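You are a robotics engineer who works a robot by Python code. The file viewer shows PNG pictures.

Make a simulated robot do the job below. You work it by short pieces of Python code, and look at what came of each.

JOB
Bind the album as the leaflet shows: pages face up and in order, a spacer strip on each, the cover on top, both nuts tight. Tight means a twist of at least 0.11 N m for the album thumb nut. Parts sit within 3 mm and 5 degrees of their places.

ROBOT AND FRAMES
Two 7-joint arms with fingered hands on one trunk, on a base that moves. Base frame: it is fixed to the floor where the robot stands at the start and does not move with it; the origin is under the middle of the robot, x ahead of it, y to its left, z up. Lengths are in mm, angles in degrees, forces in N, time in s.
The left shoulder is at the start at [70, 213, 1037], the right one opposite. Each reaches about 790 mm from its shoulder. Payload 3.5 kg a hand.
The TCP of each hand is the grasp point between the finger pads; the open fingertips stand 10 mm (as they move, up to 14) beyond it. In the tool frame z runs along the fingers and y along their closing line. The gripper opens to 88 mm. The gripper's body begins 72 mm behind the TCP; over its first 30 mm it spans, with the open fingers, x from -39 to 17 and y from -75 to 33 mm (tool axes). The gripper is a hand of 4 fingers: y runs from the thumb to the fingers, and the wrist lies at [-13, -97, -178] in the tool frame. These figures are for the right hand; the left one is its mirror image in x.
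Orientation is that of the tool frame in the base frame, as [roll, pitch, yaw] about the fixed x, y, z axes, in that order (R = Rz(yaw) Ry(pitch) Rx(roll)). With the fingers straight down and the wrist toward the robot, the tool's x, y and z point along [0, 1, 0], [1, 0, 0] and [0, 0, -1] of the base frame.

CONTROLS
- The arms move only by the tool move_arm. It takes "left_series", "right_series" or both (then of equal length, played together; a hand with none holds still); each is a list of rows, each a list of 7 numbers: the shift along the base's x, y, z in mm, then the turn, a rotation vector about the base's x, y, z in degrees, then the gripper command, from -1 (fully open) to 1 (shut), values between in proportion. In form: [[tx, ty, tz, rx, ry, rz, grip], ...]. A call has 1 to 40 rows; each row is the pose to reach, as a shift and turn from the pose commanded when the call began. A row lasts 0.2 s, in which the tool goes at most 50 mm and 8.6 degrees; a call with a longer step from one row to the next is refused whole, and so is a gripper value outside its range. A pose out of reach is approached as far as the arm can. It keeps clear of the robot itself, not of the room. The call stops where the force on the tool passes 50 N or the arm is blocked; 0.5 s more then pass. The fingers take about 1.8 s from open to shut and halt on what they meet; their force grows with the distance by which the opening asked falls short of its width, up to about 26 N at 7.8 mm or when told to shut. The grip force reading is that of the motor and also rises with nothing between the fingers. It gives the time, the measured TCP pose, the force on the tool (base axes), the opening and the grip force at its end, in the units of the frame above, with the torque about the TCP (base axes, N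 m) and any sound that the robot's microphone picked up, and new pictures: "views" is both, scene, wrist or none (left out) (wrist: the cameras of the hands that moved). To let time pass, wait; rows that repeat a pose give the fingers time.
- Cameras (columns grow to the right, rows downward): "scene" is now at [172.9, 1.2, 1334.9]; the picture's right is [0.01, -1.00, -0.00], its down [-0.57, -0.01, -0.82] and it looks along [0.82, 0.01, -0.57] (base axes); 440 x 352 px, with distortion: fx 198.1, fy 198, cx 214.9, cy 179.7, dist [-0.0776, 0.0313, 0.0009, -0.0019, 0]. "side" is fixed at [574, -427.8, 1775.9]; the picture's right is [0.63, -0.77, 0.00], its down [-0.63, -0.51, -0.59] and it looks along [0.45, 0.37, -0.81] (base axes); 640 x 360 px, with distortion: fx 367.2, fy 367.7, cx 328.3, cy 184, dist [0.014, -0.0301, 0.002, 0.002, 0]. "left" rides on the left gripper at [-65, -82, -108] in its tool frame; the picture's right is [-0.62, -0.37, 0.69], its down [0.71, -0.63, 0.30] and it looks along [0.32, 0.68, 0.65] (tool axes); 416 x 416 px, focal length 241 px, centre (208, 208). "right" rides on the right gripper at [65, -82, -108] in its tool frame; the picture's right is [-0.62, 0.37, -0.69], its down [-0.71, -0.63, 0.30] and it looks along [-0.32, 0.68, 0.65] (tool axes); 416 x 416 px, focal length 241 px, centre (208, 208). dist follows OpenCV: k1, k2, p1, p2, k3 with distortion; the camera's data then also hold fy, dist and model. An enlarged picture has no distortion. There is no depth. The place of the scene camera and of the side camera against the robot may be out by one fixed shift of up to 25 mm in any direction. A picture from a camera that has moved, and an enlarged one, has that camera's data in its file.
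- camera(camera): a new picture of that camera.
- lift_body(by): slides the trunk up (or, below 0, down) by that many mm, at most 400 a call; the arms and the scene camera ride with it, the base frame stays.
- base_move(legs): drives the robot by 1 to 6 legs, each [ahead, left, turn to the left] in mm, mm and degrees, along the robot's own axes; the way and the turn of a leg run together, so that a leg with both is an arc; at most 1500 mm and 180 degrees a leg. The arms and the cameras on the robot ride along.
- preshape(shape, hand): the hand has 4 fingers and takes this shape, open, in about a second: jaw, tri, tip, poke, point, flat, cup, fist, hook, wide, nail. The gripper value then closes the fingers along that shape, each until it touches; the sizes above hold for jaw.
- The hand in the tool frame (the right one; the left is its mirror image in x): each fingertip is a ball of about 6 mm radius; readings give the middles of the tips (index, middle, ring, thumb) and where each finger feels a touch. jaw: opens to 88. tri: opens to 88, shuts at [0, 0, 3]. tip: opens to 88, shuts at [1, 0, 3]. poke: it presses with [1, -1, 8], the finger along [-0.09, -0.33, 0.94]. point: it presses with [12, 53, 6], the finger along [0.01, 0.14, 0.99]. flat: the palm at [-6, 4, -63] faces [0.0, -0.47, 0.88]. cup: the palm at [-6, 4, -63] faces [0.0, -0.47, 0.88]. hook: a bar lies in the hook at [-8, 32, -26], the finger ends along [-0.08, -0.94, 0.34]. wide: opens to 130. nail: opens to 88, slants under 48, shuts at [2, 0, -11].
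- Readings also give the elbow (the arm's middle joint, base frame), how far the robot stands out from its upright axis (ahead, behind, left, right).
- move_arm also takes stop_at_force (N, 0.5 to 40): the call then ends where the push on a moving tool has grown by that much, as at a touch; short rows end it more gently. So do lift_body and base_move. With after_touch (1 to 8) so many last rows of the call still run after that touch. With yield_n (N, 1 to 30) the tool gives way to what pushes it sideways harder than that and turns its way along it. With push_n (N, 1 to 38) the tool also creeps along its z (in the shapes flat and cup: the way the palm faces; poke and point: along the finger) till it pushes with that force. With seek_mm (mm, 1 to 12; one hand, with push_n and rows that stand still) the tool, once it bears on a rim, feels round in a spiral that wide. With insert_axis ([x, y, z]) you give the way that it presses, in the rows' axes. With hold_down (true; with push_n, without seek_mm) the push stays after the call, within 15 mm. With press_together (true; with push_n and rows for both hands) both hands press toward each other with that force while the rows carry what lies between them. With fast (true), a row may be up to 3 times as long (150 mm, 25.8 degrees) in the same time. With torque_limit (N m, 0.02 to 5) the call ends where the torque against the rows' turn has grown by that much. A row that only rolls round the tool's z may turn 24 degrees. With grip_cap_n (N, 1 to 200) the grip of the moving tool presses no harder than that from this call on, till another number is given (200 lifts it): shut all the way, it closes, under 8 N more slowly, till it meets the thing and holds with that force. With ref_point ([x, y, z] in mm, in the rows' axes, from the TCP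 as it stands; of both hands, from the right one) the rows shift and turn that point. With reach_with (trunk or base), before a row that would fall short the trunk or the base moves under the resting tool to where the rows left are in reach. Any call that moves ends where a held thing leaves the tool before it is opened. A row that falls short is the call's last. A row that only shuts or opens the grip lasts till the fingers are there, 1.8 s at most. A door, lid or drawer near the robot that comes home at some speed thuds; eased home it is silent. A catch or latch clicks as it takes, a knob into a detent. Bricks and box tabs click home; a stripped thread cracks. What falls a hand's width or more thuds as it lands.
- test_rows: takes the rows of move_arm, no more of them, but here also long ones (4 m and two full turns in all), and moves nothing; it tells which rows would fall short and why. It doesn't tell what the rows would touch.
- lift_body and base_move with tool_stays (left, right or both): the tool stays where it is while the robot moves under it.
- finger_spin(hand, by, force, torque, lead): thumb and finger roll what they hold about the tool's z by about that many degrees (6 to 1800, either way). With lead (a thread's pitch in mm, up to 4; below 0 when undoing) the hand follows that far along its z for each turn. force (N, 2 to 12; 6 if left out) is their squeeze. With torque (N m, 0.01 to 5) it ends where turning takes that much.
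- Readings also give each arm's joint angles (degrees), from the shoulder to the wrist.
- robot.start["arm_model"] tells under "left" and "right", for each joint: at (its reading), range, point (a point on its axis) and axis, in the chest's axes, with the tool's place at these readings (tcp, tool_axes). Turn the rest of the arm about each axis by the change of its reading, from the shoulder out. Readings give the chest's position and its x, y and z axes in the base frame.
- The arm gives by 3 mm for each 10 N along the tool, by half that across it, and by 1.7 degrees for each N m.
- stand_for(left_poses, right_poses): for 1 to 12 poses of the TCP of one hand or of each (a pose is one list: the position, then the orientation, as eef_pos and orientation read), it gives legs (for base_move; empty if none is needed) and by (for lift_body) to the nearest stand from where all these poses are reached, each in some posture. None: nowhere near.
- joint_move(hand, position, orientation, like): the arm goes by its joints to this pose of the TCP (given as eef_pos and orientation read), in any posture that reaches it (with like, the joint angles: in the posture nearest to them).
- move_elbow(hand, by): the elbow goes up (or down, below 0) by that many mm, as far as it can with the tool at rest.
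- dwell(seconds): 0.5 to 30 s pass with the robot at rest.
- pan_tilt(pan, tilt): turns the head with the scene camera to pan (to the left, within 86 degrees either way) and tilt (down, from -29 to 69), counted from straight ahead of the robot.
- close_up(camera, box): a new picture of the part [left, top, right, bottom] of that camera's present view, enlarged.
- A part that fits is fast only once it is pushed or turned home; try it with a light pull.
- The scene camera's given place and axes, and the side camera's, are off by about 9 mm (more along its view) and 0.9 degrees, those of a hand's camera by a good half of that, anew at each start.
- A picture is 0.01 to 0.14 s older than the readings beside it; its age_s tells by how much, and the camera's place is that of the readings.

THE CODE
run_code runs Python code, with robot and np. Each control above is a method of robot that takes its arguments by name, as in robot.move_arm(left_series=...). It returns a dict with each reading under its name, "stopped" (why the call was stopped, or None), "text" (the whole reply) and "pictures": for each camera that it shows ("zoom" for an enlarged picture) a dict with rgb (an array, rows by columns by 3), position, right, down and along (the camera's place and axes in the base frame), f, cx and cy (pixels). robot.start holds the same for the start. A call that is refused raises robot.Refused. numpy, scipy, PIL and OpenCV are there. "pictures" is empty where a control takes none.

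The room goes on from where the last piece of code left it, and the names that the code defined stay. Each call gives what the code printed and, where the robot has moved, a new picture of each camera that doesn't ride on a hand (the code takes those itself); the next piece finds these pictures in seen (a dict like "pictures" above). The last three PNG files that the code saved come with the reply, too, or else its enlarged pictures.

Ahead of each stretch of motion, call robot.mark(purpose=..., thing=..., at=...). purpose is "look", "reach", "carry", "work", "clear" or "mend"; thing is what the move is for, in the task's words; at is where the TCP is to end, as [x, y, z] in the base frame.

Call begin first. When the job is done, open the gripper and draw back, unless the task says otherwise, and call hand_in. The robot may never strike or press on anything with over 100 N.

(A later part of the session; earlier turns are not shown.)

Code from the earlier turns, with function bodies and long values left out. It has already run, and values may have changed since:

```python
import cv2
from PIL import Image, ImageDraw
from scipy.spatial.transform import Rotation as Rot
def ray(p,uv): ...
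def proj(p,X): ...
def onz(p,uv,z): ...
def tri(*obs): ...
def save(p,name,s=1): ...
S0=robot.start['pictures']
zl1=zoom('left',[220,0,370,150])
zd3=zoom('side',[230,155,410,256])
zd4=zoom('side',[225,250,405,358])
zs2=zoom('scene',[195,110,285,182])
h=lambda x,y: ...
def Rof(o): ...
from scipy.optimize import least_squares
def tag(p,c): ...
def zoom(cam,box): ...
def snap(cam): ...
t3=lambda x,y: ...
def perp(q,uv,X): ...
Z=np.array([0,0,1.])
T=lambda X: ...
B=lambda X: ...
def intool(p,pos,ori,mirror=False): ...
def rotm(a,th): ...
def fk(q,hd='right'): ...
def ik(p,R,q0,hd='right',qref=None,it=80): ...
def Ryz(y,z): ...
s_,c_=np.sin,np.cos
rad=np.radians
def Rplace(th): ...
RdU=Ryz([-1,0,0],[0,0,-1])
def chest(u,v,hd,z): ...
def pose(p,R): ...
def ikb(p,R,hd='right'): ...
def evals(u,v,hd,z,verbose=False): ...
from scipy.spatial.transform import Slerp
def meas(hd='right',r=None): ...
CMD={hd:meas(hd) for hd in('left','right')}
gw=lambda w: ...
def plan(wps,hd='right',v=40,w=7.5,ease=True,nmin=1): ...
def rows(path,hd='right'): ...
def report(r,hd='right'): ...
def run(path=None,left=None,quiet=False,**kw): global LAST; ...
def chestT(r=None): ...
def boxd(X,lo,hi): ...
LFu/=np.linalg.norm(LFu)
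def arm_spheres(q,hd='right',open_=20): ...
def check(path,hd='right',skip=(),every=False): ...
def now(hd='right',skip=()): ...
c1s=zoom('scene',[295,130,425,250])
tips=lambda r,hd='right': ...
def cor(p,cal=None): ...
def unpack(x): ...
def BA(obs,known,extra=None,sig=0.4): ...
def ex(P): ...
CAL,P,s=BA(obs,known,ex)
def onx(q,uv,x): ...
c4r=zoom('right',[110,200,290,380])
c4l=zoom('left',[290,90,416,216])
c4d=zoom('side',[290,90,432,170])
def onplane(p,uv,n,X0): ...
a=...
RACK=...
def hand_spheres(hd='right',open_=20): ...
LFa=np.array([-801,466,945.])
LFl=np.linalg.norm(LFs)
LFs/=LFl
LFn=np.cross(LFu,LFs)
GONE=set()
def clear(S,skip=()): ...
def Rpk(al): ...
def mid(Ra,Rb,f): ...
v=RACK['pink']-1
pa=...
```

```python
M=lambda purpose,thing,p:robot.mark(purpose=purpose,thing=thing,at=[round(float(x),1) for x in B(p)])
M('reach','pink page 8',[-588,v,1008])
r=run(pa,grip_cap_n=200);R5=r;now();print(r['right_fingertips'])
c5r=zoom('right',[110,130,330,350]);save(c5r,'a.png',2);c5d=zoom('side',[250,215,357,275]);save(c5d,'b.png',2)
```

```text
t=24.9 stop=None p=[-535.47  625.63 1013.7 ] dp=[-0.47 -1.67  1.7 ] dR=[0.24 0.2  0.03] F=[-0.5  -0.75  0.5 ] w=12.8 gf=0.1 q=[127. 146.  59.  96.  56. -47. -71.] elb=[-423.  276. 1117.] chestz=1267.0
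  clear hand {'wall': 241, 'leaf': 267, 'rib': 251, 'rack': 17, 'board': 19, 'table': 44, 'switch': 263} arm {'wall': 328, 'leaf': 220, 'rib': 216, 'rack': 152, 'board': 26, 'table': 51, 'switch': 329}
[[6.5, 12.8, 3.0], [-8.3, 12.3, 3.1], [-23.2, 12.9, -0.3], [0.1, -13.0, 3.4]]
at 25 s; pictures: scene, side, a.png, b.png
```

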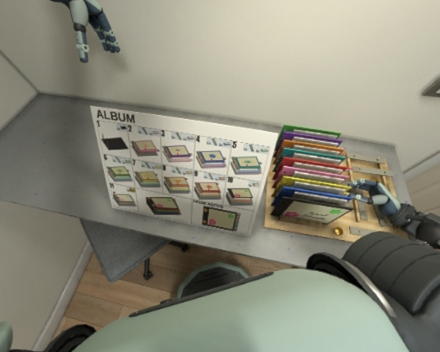

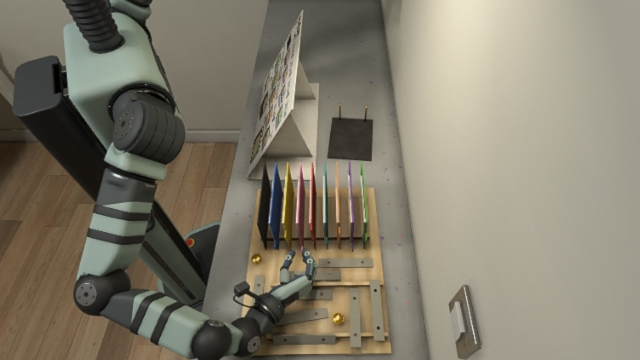

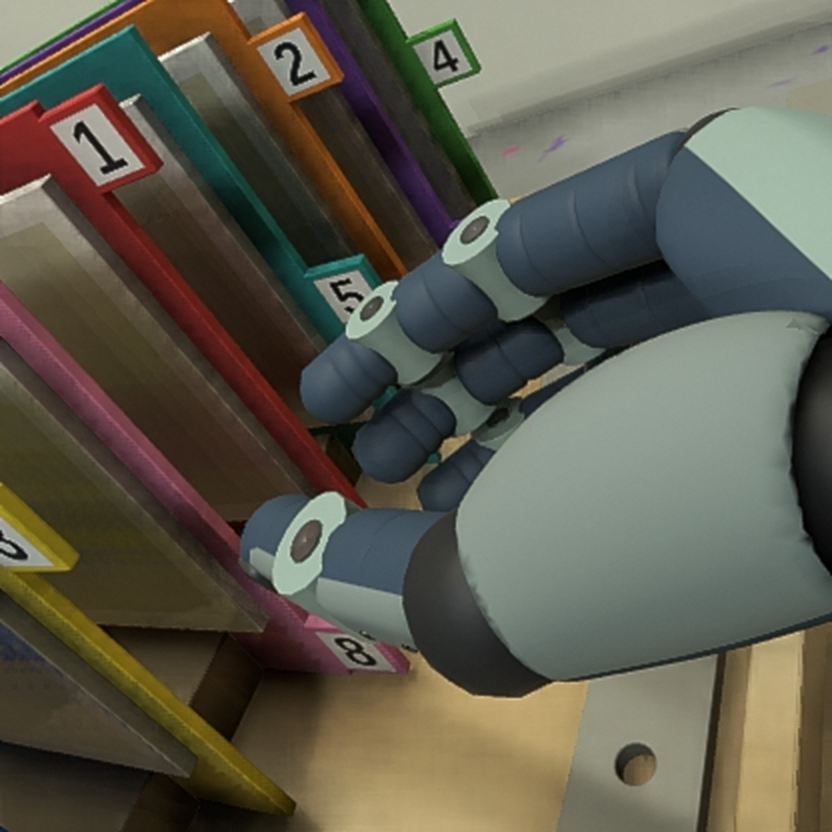

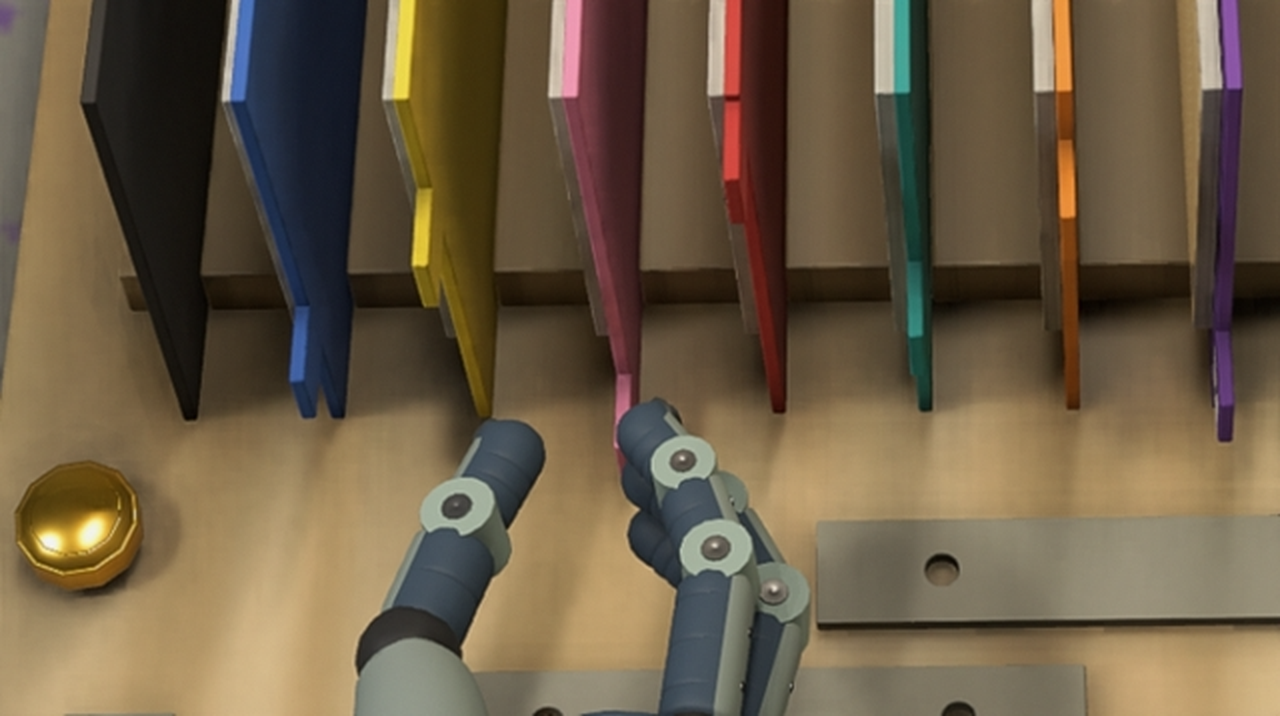

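```python
t5=tips(R5);print(T(t5));print(proj(cor(c5d),t5)*2)
print('thumb seen',onplane(c5d,h(512,452),[0,0,1],T(t5[3])),'index seen',onplane(c5d,h(650,430),[0,0,1],T(t5[0])))
print('pink top face',onplane(c5d,h(563,98),[0,0,1],[0,0,1077.2]),'back',onplane(c5d,h(578,98),[0,0,1],[0,0,1077.2]),'pad',onplane(c5d,h(549,96),[0,0,1],[0,0,1066]),'tab',onplane(c5d,h(616,375),[1,0,0],[-578,0,0]))
print('IP',onplane(c5d,h(456,505),[0,0,1],[0,0,1024]),'DIP',onplane(c5d,h(682,460),[0,0,1],[0,0,1026]),'PIP',onplane(c5d,h(716,547),[0,0,1],[0,0,1031.5]))
for n,a,b in[('tab1 top outer',(103,86),(724,180)),('tab3 bottom outer',(70,571),(424,305)),('yellow BR',(287,815),(479,416)),('tab2 top outer',(303,13),(1061,216))]:
    X,e=tri((cor(c5r),h(*a)),(cor(c5d),h(*b)));print(n,T(X),e)
```

```text
[[-539.54  638.41 1019.65]
 [-537.12  637.97 1005.04]
 [-531.24  638.63  990.94]
 [-538.84  612.63 1013.17]]
[[649.86 429.76]
 [651.63 475.56]
 [658.48 535.92]
 [514.29 450.06]]
thumb seen [-538.55  612.12 1013.17] index seen [-539.6   638.34 1019.65]
pink top face [-577.7   624.86 1077.2 ] back [-577.66  627.57 1077.2 ] pad [-584.61  621.19 1066.  ] tab [-578.    627.29  965.19]
IP [-522.94  603.47 1024.  ] DIP [-530.43  644.85 1026.  ] PIP [-510.69  651.72 1031.5 ]
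tab1 top outer [-560.78  655.03 1074.64] [1.3, 1.3]
tab3 bottom outer [-561.91  596.2  1026.74] [0.7, 0.7]
yellow BR [-576.81  598.4   949.59] [0.1, 0.1]
tab2 top outer [-561.06  715.29 1059.53] [0.9, 0.9]
at 25 s; pictures: none, as the robot has not moved
```

```python
def err(hd='right'): return meas(hd)[0]-CMD[hd][0]
e=err()
pa=plan([(np.array([-570,626.6,1008.5])-e,),(np.array([-581,627.2,1008])-e,),(np.array([-588.7,628,1008])-e,)],v=12)
r=run(pa)
c6d=zoom('side',[250,205,357,265]);save(c6d,'b.png',2)
r=run([(CMD['right'][0],CMD['right'][1],1.0)]);print(r['right_fingertips'])
c6r=zoom('right',[60,130,300,370]);save(c6r,'a.png',2);c6d=zoom('side',[250,205,357,265]);save(c6d,'c.png',2)
```

```text
t=26.5 stop=None p=[-586.36  625.68 1007.3 ] dp=[ 1.87 -3.99  1.  ] dR=[ 0.14  0.2  -0.08] F=[ 0.66 -1.08 -0.7 ] w=14.1 gf=0.2 q=[121. 146.  49. 107.  35. -42. -61.] elb=[-420.  265. 1131.] chestz=1268.0
   right_touch [None, [-9.1, 32.9, -8.0], None, [1.4, -26.9, -9.7]]
t=27.6 stop=None p=[-588.13  628.23 1007.3 ] dp=[ 0.09 -1.44  1.  ] dR=[0.24 0.2  0.03] F=[0.83 1.13 0.7 ] w=2.3 gf=26.2 q=[121. 146.  49. 107.  35. -42. -61.] elb=[-420.  265. 1130.] chestz=1268.0
   left_mean force [-0.09, -0.07, -0.15]
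   right_mean force [-0.29, -0.33, 0.04]
   right_touch [[4.2, 2.4, 2.5], [-10.6, 2.7, 3.2], [-23.4, 3.0, 1.2], [0.1, -3.9, 2.5]]
[[5.4, 7.0, 3.2], [-10.6, 6.8, 2.9], [-22.8, 6.5, 0.7], [0.8, -8.2, 2.4]]
at 28 s; pictures: scene, side, b.png, a.png, c.png
```

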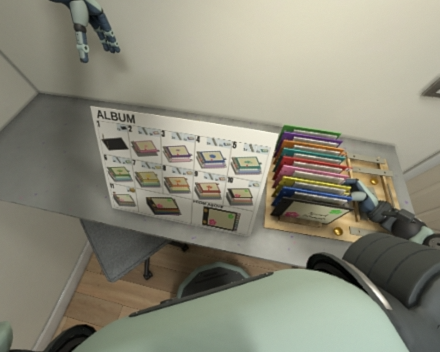

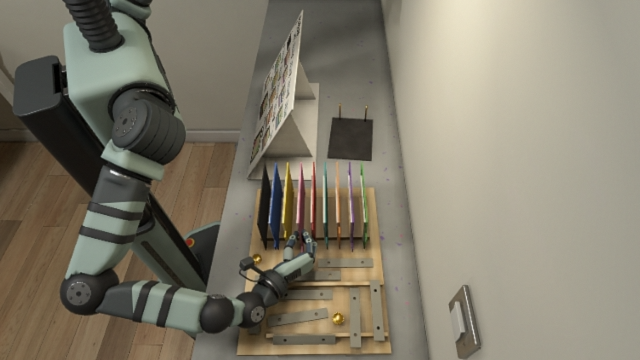

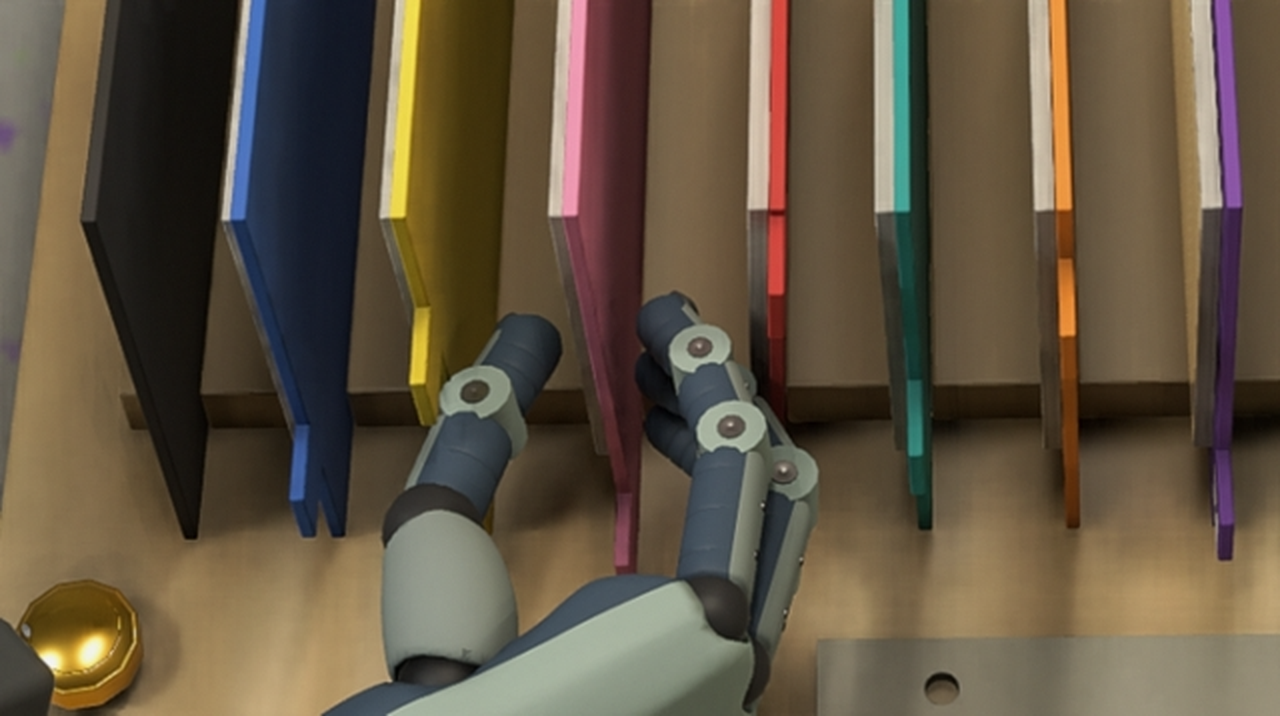

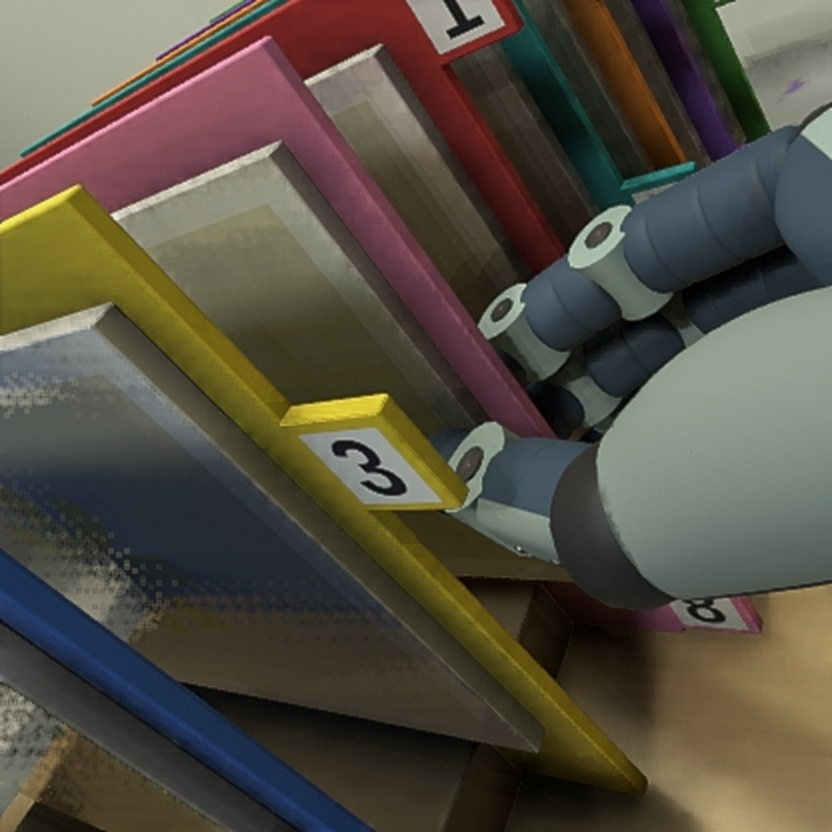

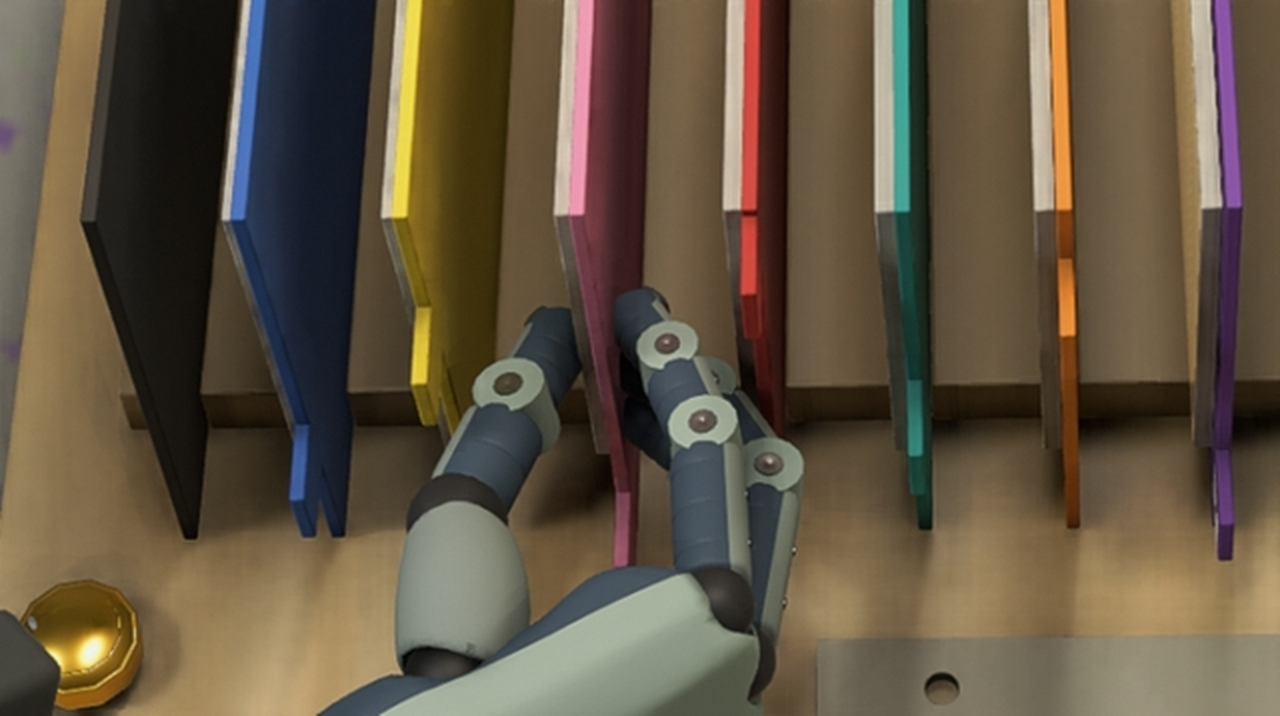

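```python
def patch(cam,X,half=12,ref=None,size=None):
    """6x zoom round table point X"""
    p=cor(ref or VIEW[cam]);uv=proj(p,B(X))[0];Hh,Ww=(ref or VIEW[cam])['rgb'].shape[:2]
    bw,bh=Ww/6,Hh/6;l=np.clip(uv[0]-bw/2,0,Ww-bw);t=np.clip(uv[1]-bh/2,0,Hh-bh)
    return zoom(cam,[l,t,l+bw,t+bh])
def crop(p,X,rad_mm=12,out=400,circles=()):
    q=cor(p);uv=proj(q,B(X))[0];dist=(B(X)-q['position'])@q['along'];hp=rad_mm*q['f']/dist;s=out/(2*hp)
    A=np.array([[s,0,out/2-s*uv[0]],[0,s,out/2-s*uv[1]]])
    im=cv2.warpAffine(np.ascontiguousarray(p['rgb']),A,(out,out),flags=cv2.INTER_CUBIC)
    for Cc,n,rr,col in circles:
        n=np.array(n,float);a=np.cross(n,[.3,.9,.1]);a/=np.linalg.norm(a);b=np.cross(n,a)
        pts=proj(q,[B(np.array(Cc)+rr*(c_(t)*a+s_(t)*b)) for t in np.linspace(0,2*np.pi,24,endpoint=False)])
        for x,y in pts*s+A[:,2]: cv2.circle(im,(int(round(x)),int(round(y))),1,col,-1)
    return im,(lambda x,y:(p,((x-A[0,2])/s,(y-A[1,2])/s)))
def sheet(ims,name,cols=3):
    while len(ims)%cols: ims=ims+[np.zeros_like(ims[0])]
    Image.fromarray(np.vstack([np.hstack(ims[i:i+cols]) for i in range(0,len(ims),cols)])).save(name)
VIEW={'left':snap('left'),'side':S0['side']}
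ZP=1010.4
POST=np.array([[-1030.5,733,ZP],[-1022,812.5,ZP]])
pl_=patch('left',POST.mean(0));pd_=patch('side',POST.mean(0))
CR=[crop(p,X,10,400,[(X,Z,1.5,(0,255,255))]) for p in(pl_,pd_) for X in POST]
sheet([c[0] for c in CR],'a.png',2)
# page in the tool frame
def page_from_rack(name,uedge=-578.3):
    p,R=meas();Rp=np.array([[1,0,0],[0,0,-1],[0,1,0.]])
    c=np.array([uedge-159,p[1]-.7,947.6+65])
    return R.T@(c-p),R.T@Rp
PG=page_from_rack('pink');print(PG)
def Ralb(th=0,roll=0):
    ey=POST[1]-POST[0];ey[2]=0;ey/=np.linalg.norm(ey);ex=np.cross(ey,Z)
    return np.stack([ex,ey,Z],1)@rotm([0,1,0],-rad(th))@rotm([1,0,0],rad(roll))
def tool_for(c,Rp,G=None):
    G=G or PG;R=Rp@G[1].T;return np.array(c)-R@G[0],R
def part_now(G=None,r=None):
    G=G or PG;p,R=meas('right',r);return p+R@G[0],R@G[1]
def page_pts(p,R,G=None):
    G=G or PG;c=p+R@G[0];Rp=R@G[1]
    return np.array([np.r_[c+Rp@[x,y,0],3] for x in np.linspace(-11,159,9) for y in np.linspace(-65,65,7)])
def checkpage(path,skip=(),i0=0):
    m={}
    for p,R,g in path[i0:]:
        a=clear(page_pts(p,R),skip)
        for k in a: m[k]=min(m.get(k,999),round(a[k]))
    print('  page',m)
p0,R0=CMD['right'];pc=POST.mean(0)
hov=tool_for(pc+[0,0,30],Ralb(10));h1=tool_for(pc+[150,-10,125],Ralb(5))
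pa=plan([(p0+[16,0,3],R0),(p0+[26,0,30],R0),(p0+[26,0,110],R0),(p0+[18,8,150],R0),([-620,700,1165],mid(R0,h1[1],.55)),h1,tool_for(pc+[50,0,85],Ralb(8)),hov])
GONE.add('pink');check(pa,every=True);checkpage(pa,i0=7)
```

```text
(array([ 30.61,  -0.61, 146.09]), array([[-0.17,  0.99,  0.  ],
       [-0.  ,  0.  , -1.  ],
       [-0.99, -0.17, -0.  ]]))
[-571.  630. 1010.] [115. 141.  47. 105.  24. -46. -56.] [-400.  273. 1160.] 0 {'wall': 324, 'leaf': 222, 'rib': 218, 'rack': 125, 'board': 23, 'table': 48, 'switch': 325}
[-562.  630. 1048.] [106. 140.  53. 109.  17. -47. -47.] [-390.  268. 1193.] 0 {'wall': 324, 'leaf': 222, 'rib': 218, 'rack': 134, 'board': 61, 'table': 86, 'switch': 314}
[-562.  630. 1087.] [ 98. 140.  60. 114.  10. -47. -39.] [-385.  263. 1223.] 0 {'wall': 324, 'leaf': 222, 'rib': 218, 'rack': 136, 'board': 100, 'table': 125, 'switch': 308}
[-563.  630. 1126.] [ 92. 140.  67. 118.   6. -46. -32.] [-384.  258. 1250.] 0 {'wall': 323, 'leaf': 222, 'rib': 218, 'rack': 146, 'board': 139, 'table': 164, 'switch': 305}
[-571.  639. 1157.] [ 87. 139.  73. 121.   2. -44. -24.] [-382.  262. 1271.] 0 {'wall': 315, 'leaf': 222, 'rib': 218, 'rack': 153, 'board': 171, 'table': 196, 'switch': 296}
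[-578.  647. 1159.] [ 82. 137.  78. 122.   3. -41. -17.] [-379.  274. 1290.] 0 {'wall': 305, 'leaf': 222, 'rib': 218, 'rack': 154, 'board': 186, 'table': 211, 'switch': 287}
[-584.  656. 1162.] [ 78. 135.  82. 123.   5. -39. -10.] [-377.  287. 1304.] 0 {'wall': 294, 'leaf': 222, 'rib': 218, 'rack': 157, 'board': 199, 'table': 224, 'switch': 276}
[-590.  666. 1163.] [ 75. 133.  87. 122.   9. -38.  -3.] [-375.  301. 1313.] 0 {'wall': 281, 'leaf': 222, 'rib': 218, 'rack': 160, 'board': 212, 'table': 237, 'switch': 263}
[-597.  675. 1164.] [ 73. 130.  93. 121.  14. -37.   4.] [-374.  316. 1318.] 0 {'wall': 266, 'leaf': 222, 'rib': 218, 'rack': 163, 'board': 223, 'table': 248, 'switch': 250}
[-604.  685. 1165.] [ 72. 127.  97. 120.  21. -37.  10.] [-372.  333. 1319.] 0 {'wall': 250, 'leaf': 222, 'rib': 218, 'rack': 166, 'board': 234, 'table': 259, 'switch': 235}
[-612.  694. 1165.] [ 72. 123. 102. 118.  28. -37.  16.] [-371.  352. 1316.] 0 {'wall': 234, 'leaf': 222, 'rib': 218, 'rack': 169, 'board': 243, 'table': 267, 'switch': 221}
[-623.  702. 1165.] [ 72. 119. 106. 116.  36. -38.  21.] [-370.  374. 1311.] 0 {'wall': 217, 'leaf': 222, 'rib': 218, 'rack': 168, 'board': 251, 'table': 267, 'switch': 207}
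[-636.  710. 1164.] [ 74. 114. 109. 114.  44. -38.  26.] [-372.  400. 1303.] 0 {'wall': 199, 'leaf': 222, 'rib': 218, 'rack': 166, 'board': 257, 'table': 267, 'switch': 195}
[-652.  719. 1162.] [ 76. 107. 111. 111.  53. -38.  31.] [-377.  428. 1292.] 0 {'wall': 181, 'leaf': 222, 'rib': 218, 'rack': 162, 'board': 260, 'table': 267, 'switch': 185}
[-672.  726. 1159.] [ 80. 101. 110. 108.  60. -38.  35.] [-385.  458. 1282.] 0 {'wall': 162, 'leaf': 222, 'rib': 218, 'rack': 157, 'board': 257, 'table': 267, 'switch': 179}
[-694.  734. 1155.] [ 86.  95. 107. 105.  65. -38.  41.] [-398.  488. 1276.] 0 {'wall': 144, 'leaf': 222, 'rib': 218, 'rack': 150, 'board': 250, 'table': 267, 'switch': 177}
[-718.  740. 1150.] [ 91.  89. 101. 102.  68. -39.  46.] [-412.  514. 1274.] 0 {'wall': 127, 'leaf': 222, 'rib': 218, 'rack': 143, 'board': 247, 'table': 267, 'switch': 181}
[-747.  745. 1144.] [ 96.  84.  94. 102.  65. -38.  52.] [-425.  533. 1276.] 0 {'wall': 118, 'leaf': 214, 'rib': 218, 'rack': 138, 'board': 248, 'table': 267, 'switch': 197}
[-786.  749. 1133.] [ 99.  80.  88. 103.  59. -34.  58.] [-441.  552. 1280.] 0 {'wall': 114, 'leaf': 181, 'rib': 209, 'rack': 131, 'board': 244, 'table': 267, 'switch': 218}
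[-824.  752. 1119.] [100.  74.  84. 103.  54. -30.  63.] [-461.  572. 1283.] 0 {'wall': 112, 'leaf': 151, 'rib': 178, 'rack': 120, 'board': 233, 'table': 258, 'switch': 231}
[-854.  752. 1098.] [ 99.  69.  80. 103.  49. -26.  66.] [-479.  588. 1284.] 0 {'wall': 113, 'leaf': 128, 'rib': 151, 'rack': 102, 'board': 215, 'table': 240, 'switch': 237}
[-872.  752. 1077.] [ 98.  66.  77. 102.  45. -24.  68.] [-493.  599. 1282.] 0 {'wall': 113, 'leaf': 115, 'rib': 133, 'rack': 83, 'board': 196, 'table': 221, 'switch': 239}
[-881.  752. 1066.] [ 98.  64.  75. 102.  42. -23.  68.] [-501.  604. 1281.] 0 {'wall': 113, 'leaf': 109, 'rib': 124, 'rack': 73, 'board': 186, 'table': 211, 'switch': 238}
23 rows; hand {'wall': 61, 'leaf': 106, 'rib': 84, 'rack': -2, 'board': 16, 'table': 41, 'switch': 179} arm {'wall': 112, 'leaf': 109, 'rib': 124, 'rack': 73, 'board': 23, 'table': 48, 'switch': 177} margin 6 err 0 end q [ 98.  64.  75. 102.  42. -23.  68.] elb [-501.  604. 1281.]
  test: every row is in reach
right fingertips at the last pose, as now bent (base frame): [[1161.0, -7.0, 1059.0], [1151.0, 3.0, 1059.0], [1141.0, 11.0, 1060.0], [1159.0, -3.0, 1074.0]]
  page {'wall': 74, 'leaf': 77, 'rib': 48, 'rack': 27, 'board': 140, 'table': 96, 'switch': 256}
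at 28 s; pictures: scene, side, a.png
```

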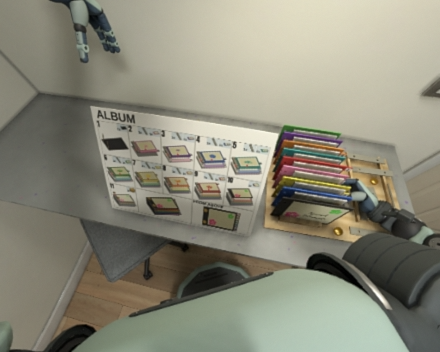

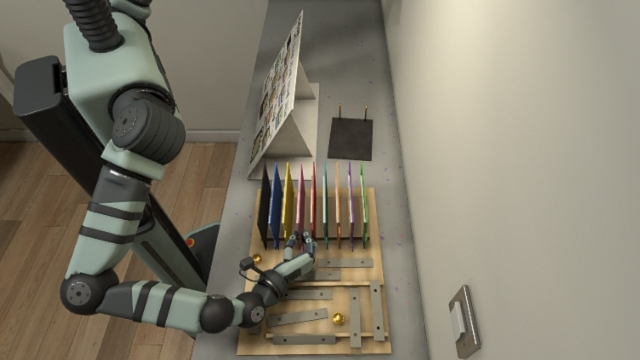

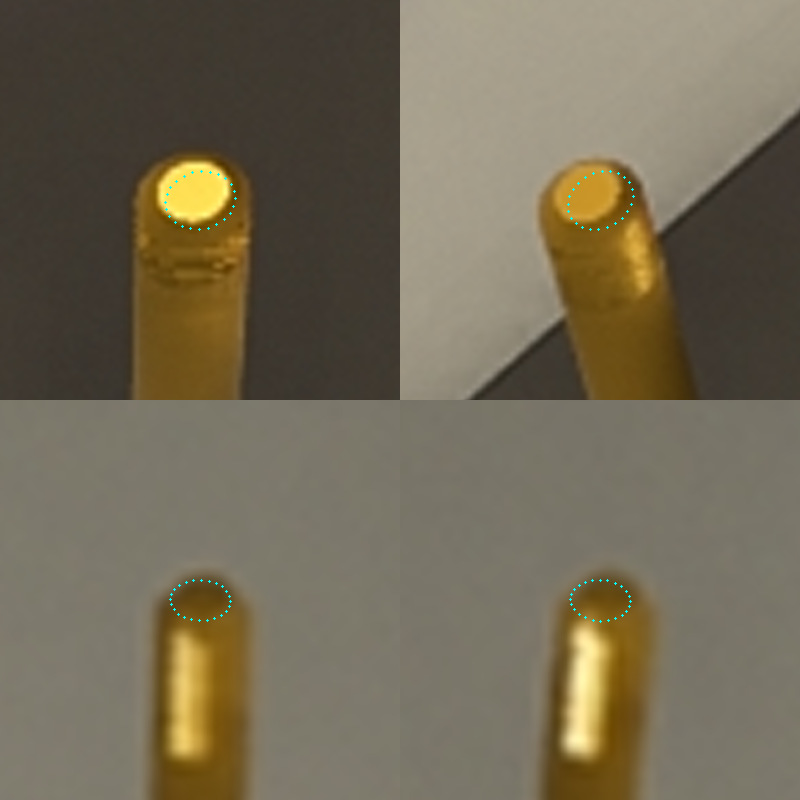

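```python
def setposts(clicks,CR=None):
    global POST
    CR=CR or globals()['CR'];out=[]
    for i in range(2):
        a=CR[i][1](*clicks[i]);X=onplane(a[0],a[1],Z,[0,0,ZP]);out.append(X)
        if len(clicks)>2:
            b=CR[2+i][1](*clicks[2+i]);Y,e=tri((cor(a[0]),a[1]),(cor(b[0]),b[1]));print(X,T(Y),e)
    POST=np.array(out);print(POST,np.linalg.norm(POST[1]-POST[0]))
setposts([(194,191),(186,195),(205,193),(205,192)])
pc=POST.mean(0);h1=tool_for(pc+[150,-10,125],Ralb(5))
pa=plan([(p0+[4,0,1.5],R0),(p0+[17,0,4],R0),(p0+[26,0,30],R0)],v=14,ease=False)
save_cmd=CMD['right'];CMD['right']=(pa[-1][0],pa[-1][1])
pb=plan([(p0+[26,0,110],R0),(p0+[18,8,150],R0),([-620,700,1165],mid(R0,h1[1],.55)),h1]);CMD['right']=save_cmd
M('carry','pink page 8',tool_for(pc,Ralb(10))[0])
r=run(pa+pb);R7=r;now();print(r['right_fingertips'])
c7r=snap('right');save(c7r,'a.png',2);c7l=snap('left');save(c7l,'b.png',2);c7d=zoom('side',[280,90,420,200]);save(c7d,'c.png',2)
```

```text
[-1030.32   733.52  1010.4 ] [-1030.44   733.32  1010.93] [0.1, 0.1]
[-1022.18   813.23  1010.4 ] [-1022.26   812.9   1010.77] [0.2, 0.2]
[[-1030.32   733.52  1010.4 ]
 [-1022.18   813.23  1010.4 ]] 80.11944643104835
t=32.4 stop=None p=[-728.1   741.78 1148.  ] dp=[ 0.8  -1.21  0.3 ] dR=[-0.09  0.04  0.16] F=[ 0.12  0.29 -0.5 ] w=0.0 gf=25.6 q=[ 85.  87. 108. 101.  70. -40.  48.] elb=[-419.  522. 1270.] chestz=1266.2
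   right_touch [[6.6, 3.0, 2.9], [-11.2, 0.7, 2.0], [-23.0, 0.1, 1.1], [-0.3, -5.4, 2.3]]
  clear hand {'wall': 70, 'leaf': 129, 'rib': 116, 'rack': 38, 'board': 151, 'table': 176, 'switch': 184} arm {'wall': 121, 'leaf': 220, 'rib': 216, 'rack': 142, 'board': 244, 'table': 265, 'switch': 182}
[[6.2, 6.4, 2.7], [-11.7, 4.8, 1.7], [-23.8, 4.6, 0.2], [-0.3, -8.3, 3.3]]
at 32 s; pictures: scene, side, a.png, b.png, c.png
```

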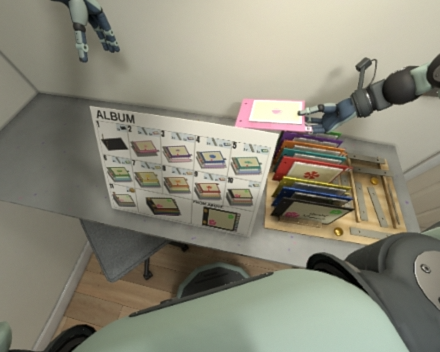

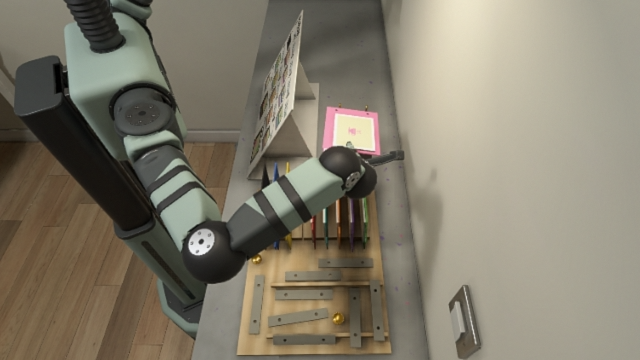

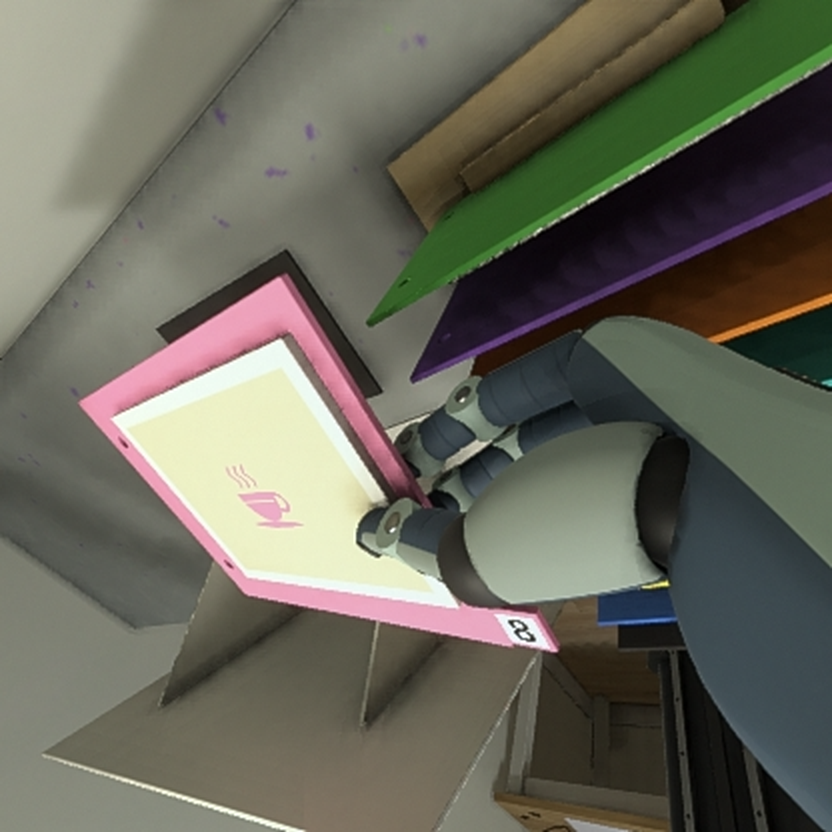

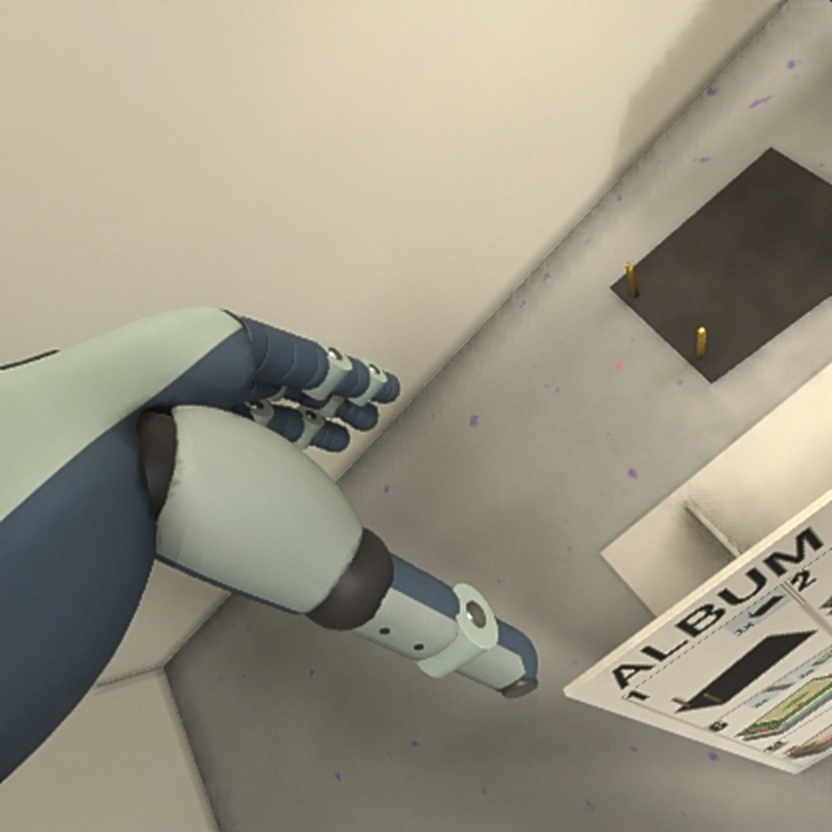

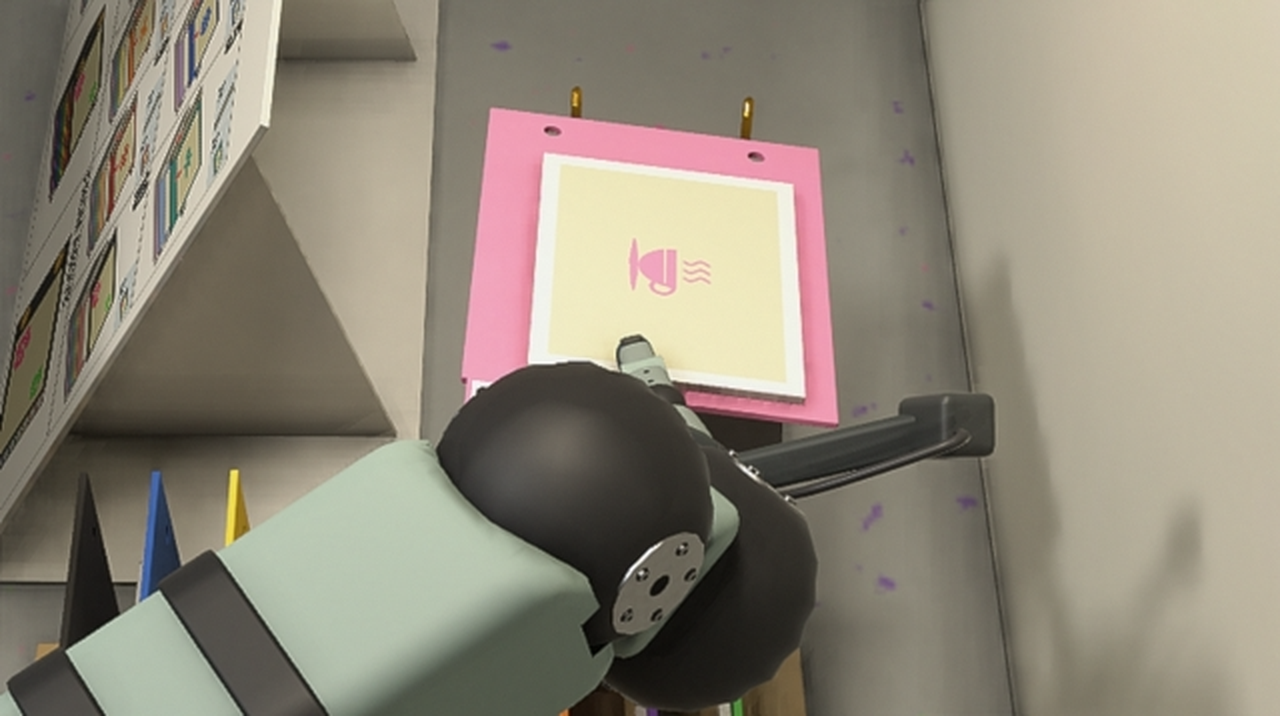

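```python
def fitpart(ob,c0,R0,prior=(30,20)):
    """ob: (picture, uv, point in the part's frame)"""
    C={id(o[0]):cor(o[0]) for o in ob}
    def f(x):
        R=Rot.from_rotvec(rad(x[3:])).as_matrix()@R0
        return np.concatenate([perp(C[id(o[0])],o[1],B(c0+x[:3]+R@np.array(o[2],float)))/(o[3] if len(o)>3 else .3) for o in ob]+[x[:3]/prior[0],x[3:]/prior[1]])
    s=least_squares(f,np.zeros(6));x=s.x
    print('  fit res',np.round(np.linalg.norm(s.fun[:-6].reshape(-1,2),axis=1)*[(o[3] if len(o)>3 else .3) for o in ob],1))
    return c0+x[:3],Rot.from_rotvec(rad(x[3:])).as_matrix()@R0
def togrip(c,Rp,r=None):
    p,R=meas('right',r);return R.T@(c-p),R.T@Rp
def angles(Rp): 
    e=Rot.from_matrix(Ralb().T@Rp).as_euler('xyz',degrees=True);return f'roll {e[0]:.1f} tilt {-e[1]:.1f} yaw {e[2]:.1f}'
ob=[(c7r,h(81,403),(-11,65,0)),(c7r,h(281,273),(159,65,0)),(c7r,h(245,593),(-11,-65,0)),(c7r,h(124,443),(0,40,0)),(c7r,h(229,565),(0,-40,0)),
    (c7d,h(490,108),(-11,-65,0)),(c7d,h(818,149),(-11,65,0)),(c7d,h(838,419),(159,65,0)),(c7d,h(552,131),(0,-40,0)),(c7d,h(756,157),(0,40,0))]
c,Rp=fitpart(ob,*part_now());print(c,angles(Rp),part_now()[0],angles(part_now()[1]));G=togrip(c,Rp);print(G);print('tcp in page',-G[1].T@G[0])
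```

```text
fit res [0.5 1.8 0.8 0.1 1.  0.2 0.5 1.7 0.2 0.3]
[-875.01  756.23 1120.24] roll -6.4 tilt 10.0 yaw 2.3 [-875.52  761.74 1135.76] roll -0.1 tilt 5.0 yaw 0.2
(array([ 25.26,  14.92, 147.31]), array([[-0.13,  0.98,  0.12],
       [-0.09,  0.11, -0.99],
       [-0.99, -0.14,  0.07]]))
tcp in page [150.1   -5.41   1.11]
at 32 s; pictures: none, as the robot has not moved
```

```python
PG=G
def handclear(p,R,w=4):
    H=hand_spheres('right',w);H[:,:3]=H[:,:3]@R.T+p;return clear(H)
pc=POST.mean(0)
for th in(8,11,14,17,20,23):
    print(th,[(z,round(handclear(*tool_for([pc[0],pc[1],z],Ralb(th)))['rack'])) for z in(1025,1013,1000,985,970,955,947)])
print(tool_for(pc,Ralb(14)))
```

```text
8 [(1025, -4), (1013, -16), (1000, -27), (985, -31), (970, -31), (955, -32), (947, -36)]
11 [(1025, 10), (1013, -1), (1000, -13), (985, -24), (970, -26), (955, -32), (947, -32)]
14 [(1025, 25), (1013, 14), (1000, 2), (985, -11), (970, -20), (955, -26), (947, -30)]
17 [(1025, 34), (1013, 29), (1000, 17), (985, 4), (970, -7), (955, -14), (947, -17)]
20 [(1025, 43), (1013, 38), (1000, 32), (985, 19), (970, 7), (955, -3), (947, -6)]
23 [(1025, 50), (1013, 47), (1000, 42), (985, 33), (970, 21), (955, 11), (947, 6)]
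(array([-882.17,  753.22, 1047.79]), array([[-0.06,  0.16, -0.98],
       [ 0.99,  0.09, -0.04],
       [ 0.08, -0.98, -0.17]]))
at 32 s; pictures: none, as the robot has not moved
```

```python
def goto_part(wps,**kw):
    e=kw.pop('e',np.zeros(3))
    return plan([(tool_for(w[0],w[1])[0]-e,tool_for(w[0],w[1])[1])+tuple(w[2:]) for w in wps],**kw)
pa=goto_part([(pc+[60,0,85],Ralb(12)),(pc+[8,0,40],Ralb(14)),(pc+[0,0,13],Ralb(14))],v=35);check(pa);checkpage(pa)
r=run(pa);now()
def holes(c,Rp): return np.array([c+Rp@[0,y,0] for y in(-40,40)])
def look_holes(name='a.png',rad_mm=10,right=True):
    global CR,PICS
    c,Rp=part_now();Hs=holes(c,Rp);VIEW['right']=snap('right')
    PICS=[patch('left',Hs.mean(0)),patch('side',Hs.mean(0))]
    CR=[crop(p,X,rad_mm,400,[(X,Rp[:,2],3.5,(0,255,0))]+[(Y,Z,1.5,(0,255,255)) for Y in POST]) for p in PICS for X in Hs]
    if right:
        CR+=[crop(patch('right',X),X,rad_mm,400,[(X,Rp[:,2],3.5,(0,255,0))]+[(Y,Z,1.5,(0,255,255)) for Y in POST]) for X in Hs]
    sheet([c_[0] for c_ in CR],name,2)
look_holes(rad_mm=20)
c8d=zoom('side',[280,90,420,200]);save(c8d,'c.png',2);c8r=VIEW['right'];save(c8r,'b.png',2)
```

```text
7 rows; hand {'wall': 67, 'leaf': 95, 'rib': 84, 'rack': 24, 'board': 85, 'table': 89, 'switch': 200} arm {'wall': 118, 'leaf': 101, 'rib': 111, 'rack': 66, 'board': 179, 'table': 204, 'switch': 197} margin 18 err 0 end q [ 97.  66.  75. 106.  39. -16.  66.] elb [-493.  601. 1275.]
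  test: every row is in reach
right fingertips at the last pose, as now bent (base frame): [[1165.0, -9.0, 1056.0], [1152.0, 4.0, 1056.0], [1142.0, 11.0, 1056.0], [1162.0, -2.0, 1069.0]]
  page {'wall': 73, 'leaf': 89, 'rib': 58, 'rack': 61, 'board': 140, 'table': 79, 'switch': 353}
t=34.5 stop=None p=[-881.54  751.38 1062.9 ] dp=[ 0.63 -1.84  2.11] dR=[ 0.04 -0.24  0.03] F=[ 0.08 -0.06  0.  ] w=0.9 gf=25.6 q=[ 78.  67. 101. 106.  51. -12.  62.] elb=[-489.  592. 1241.] chestz=1265.5
   right_touch [[6.1, 2.8, 3.2], [-3.5, 2.0, 3.8], [-23.3, 1.4, 0.8], [-0.3, -4.5, 2.1]]
  clear hand {'wall': 79, 'leaf': 98, 'rib': 80, 'rack': 25, 'board': 88, 'table': 93, 'switch': 329} arm {'wall': 131, 'leaf': 97, 'rib': 110, 'rack': 71, 'board': 184, 'table': 209, 'switch': 240}
at 35 s; pictures: scene, side, a.png, c.png, b.png
```

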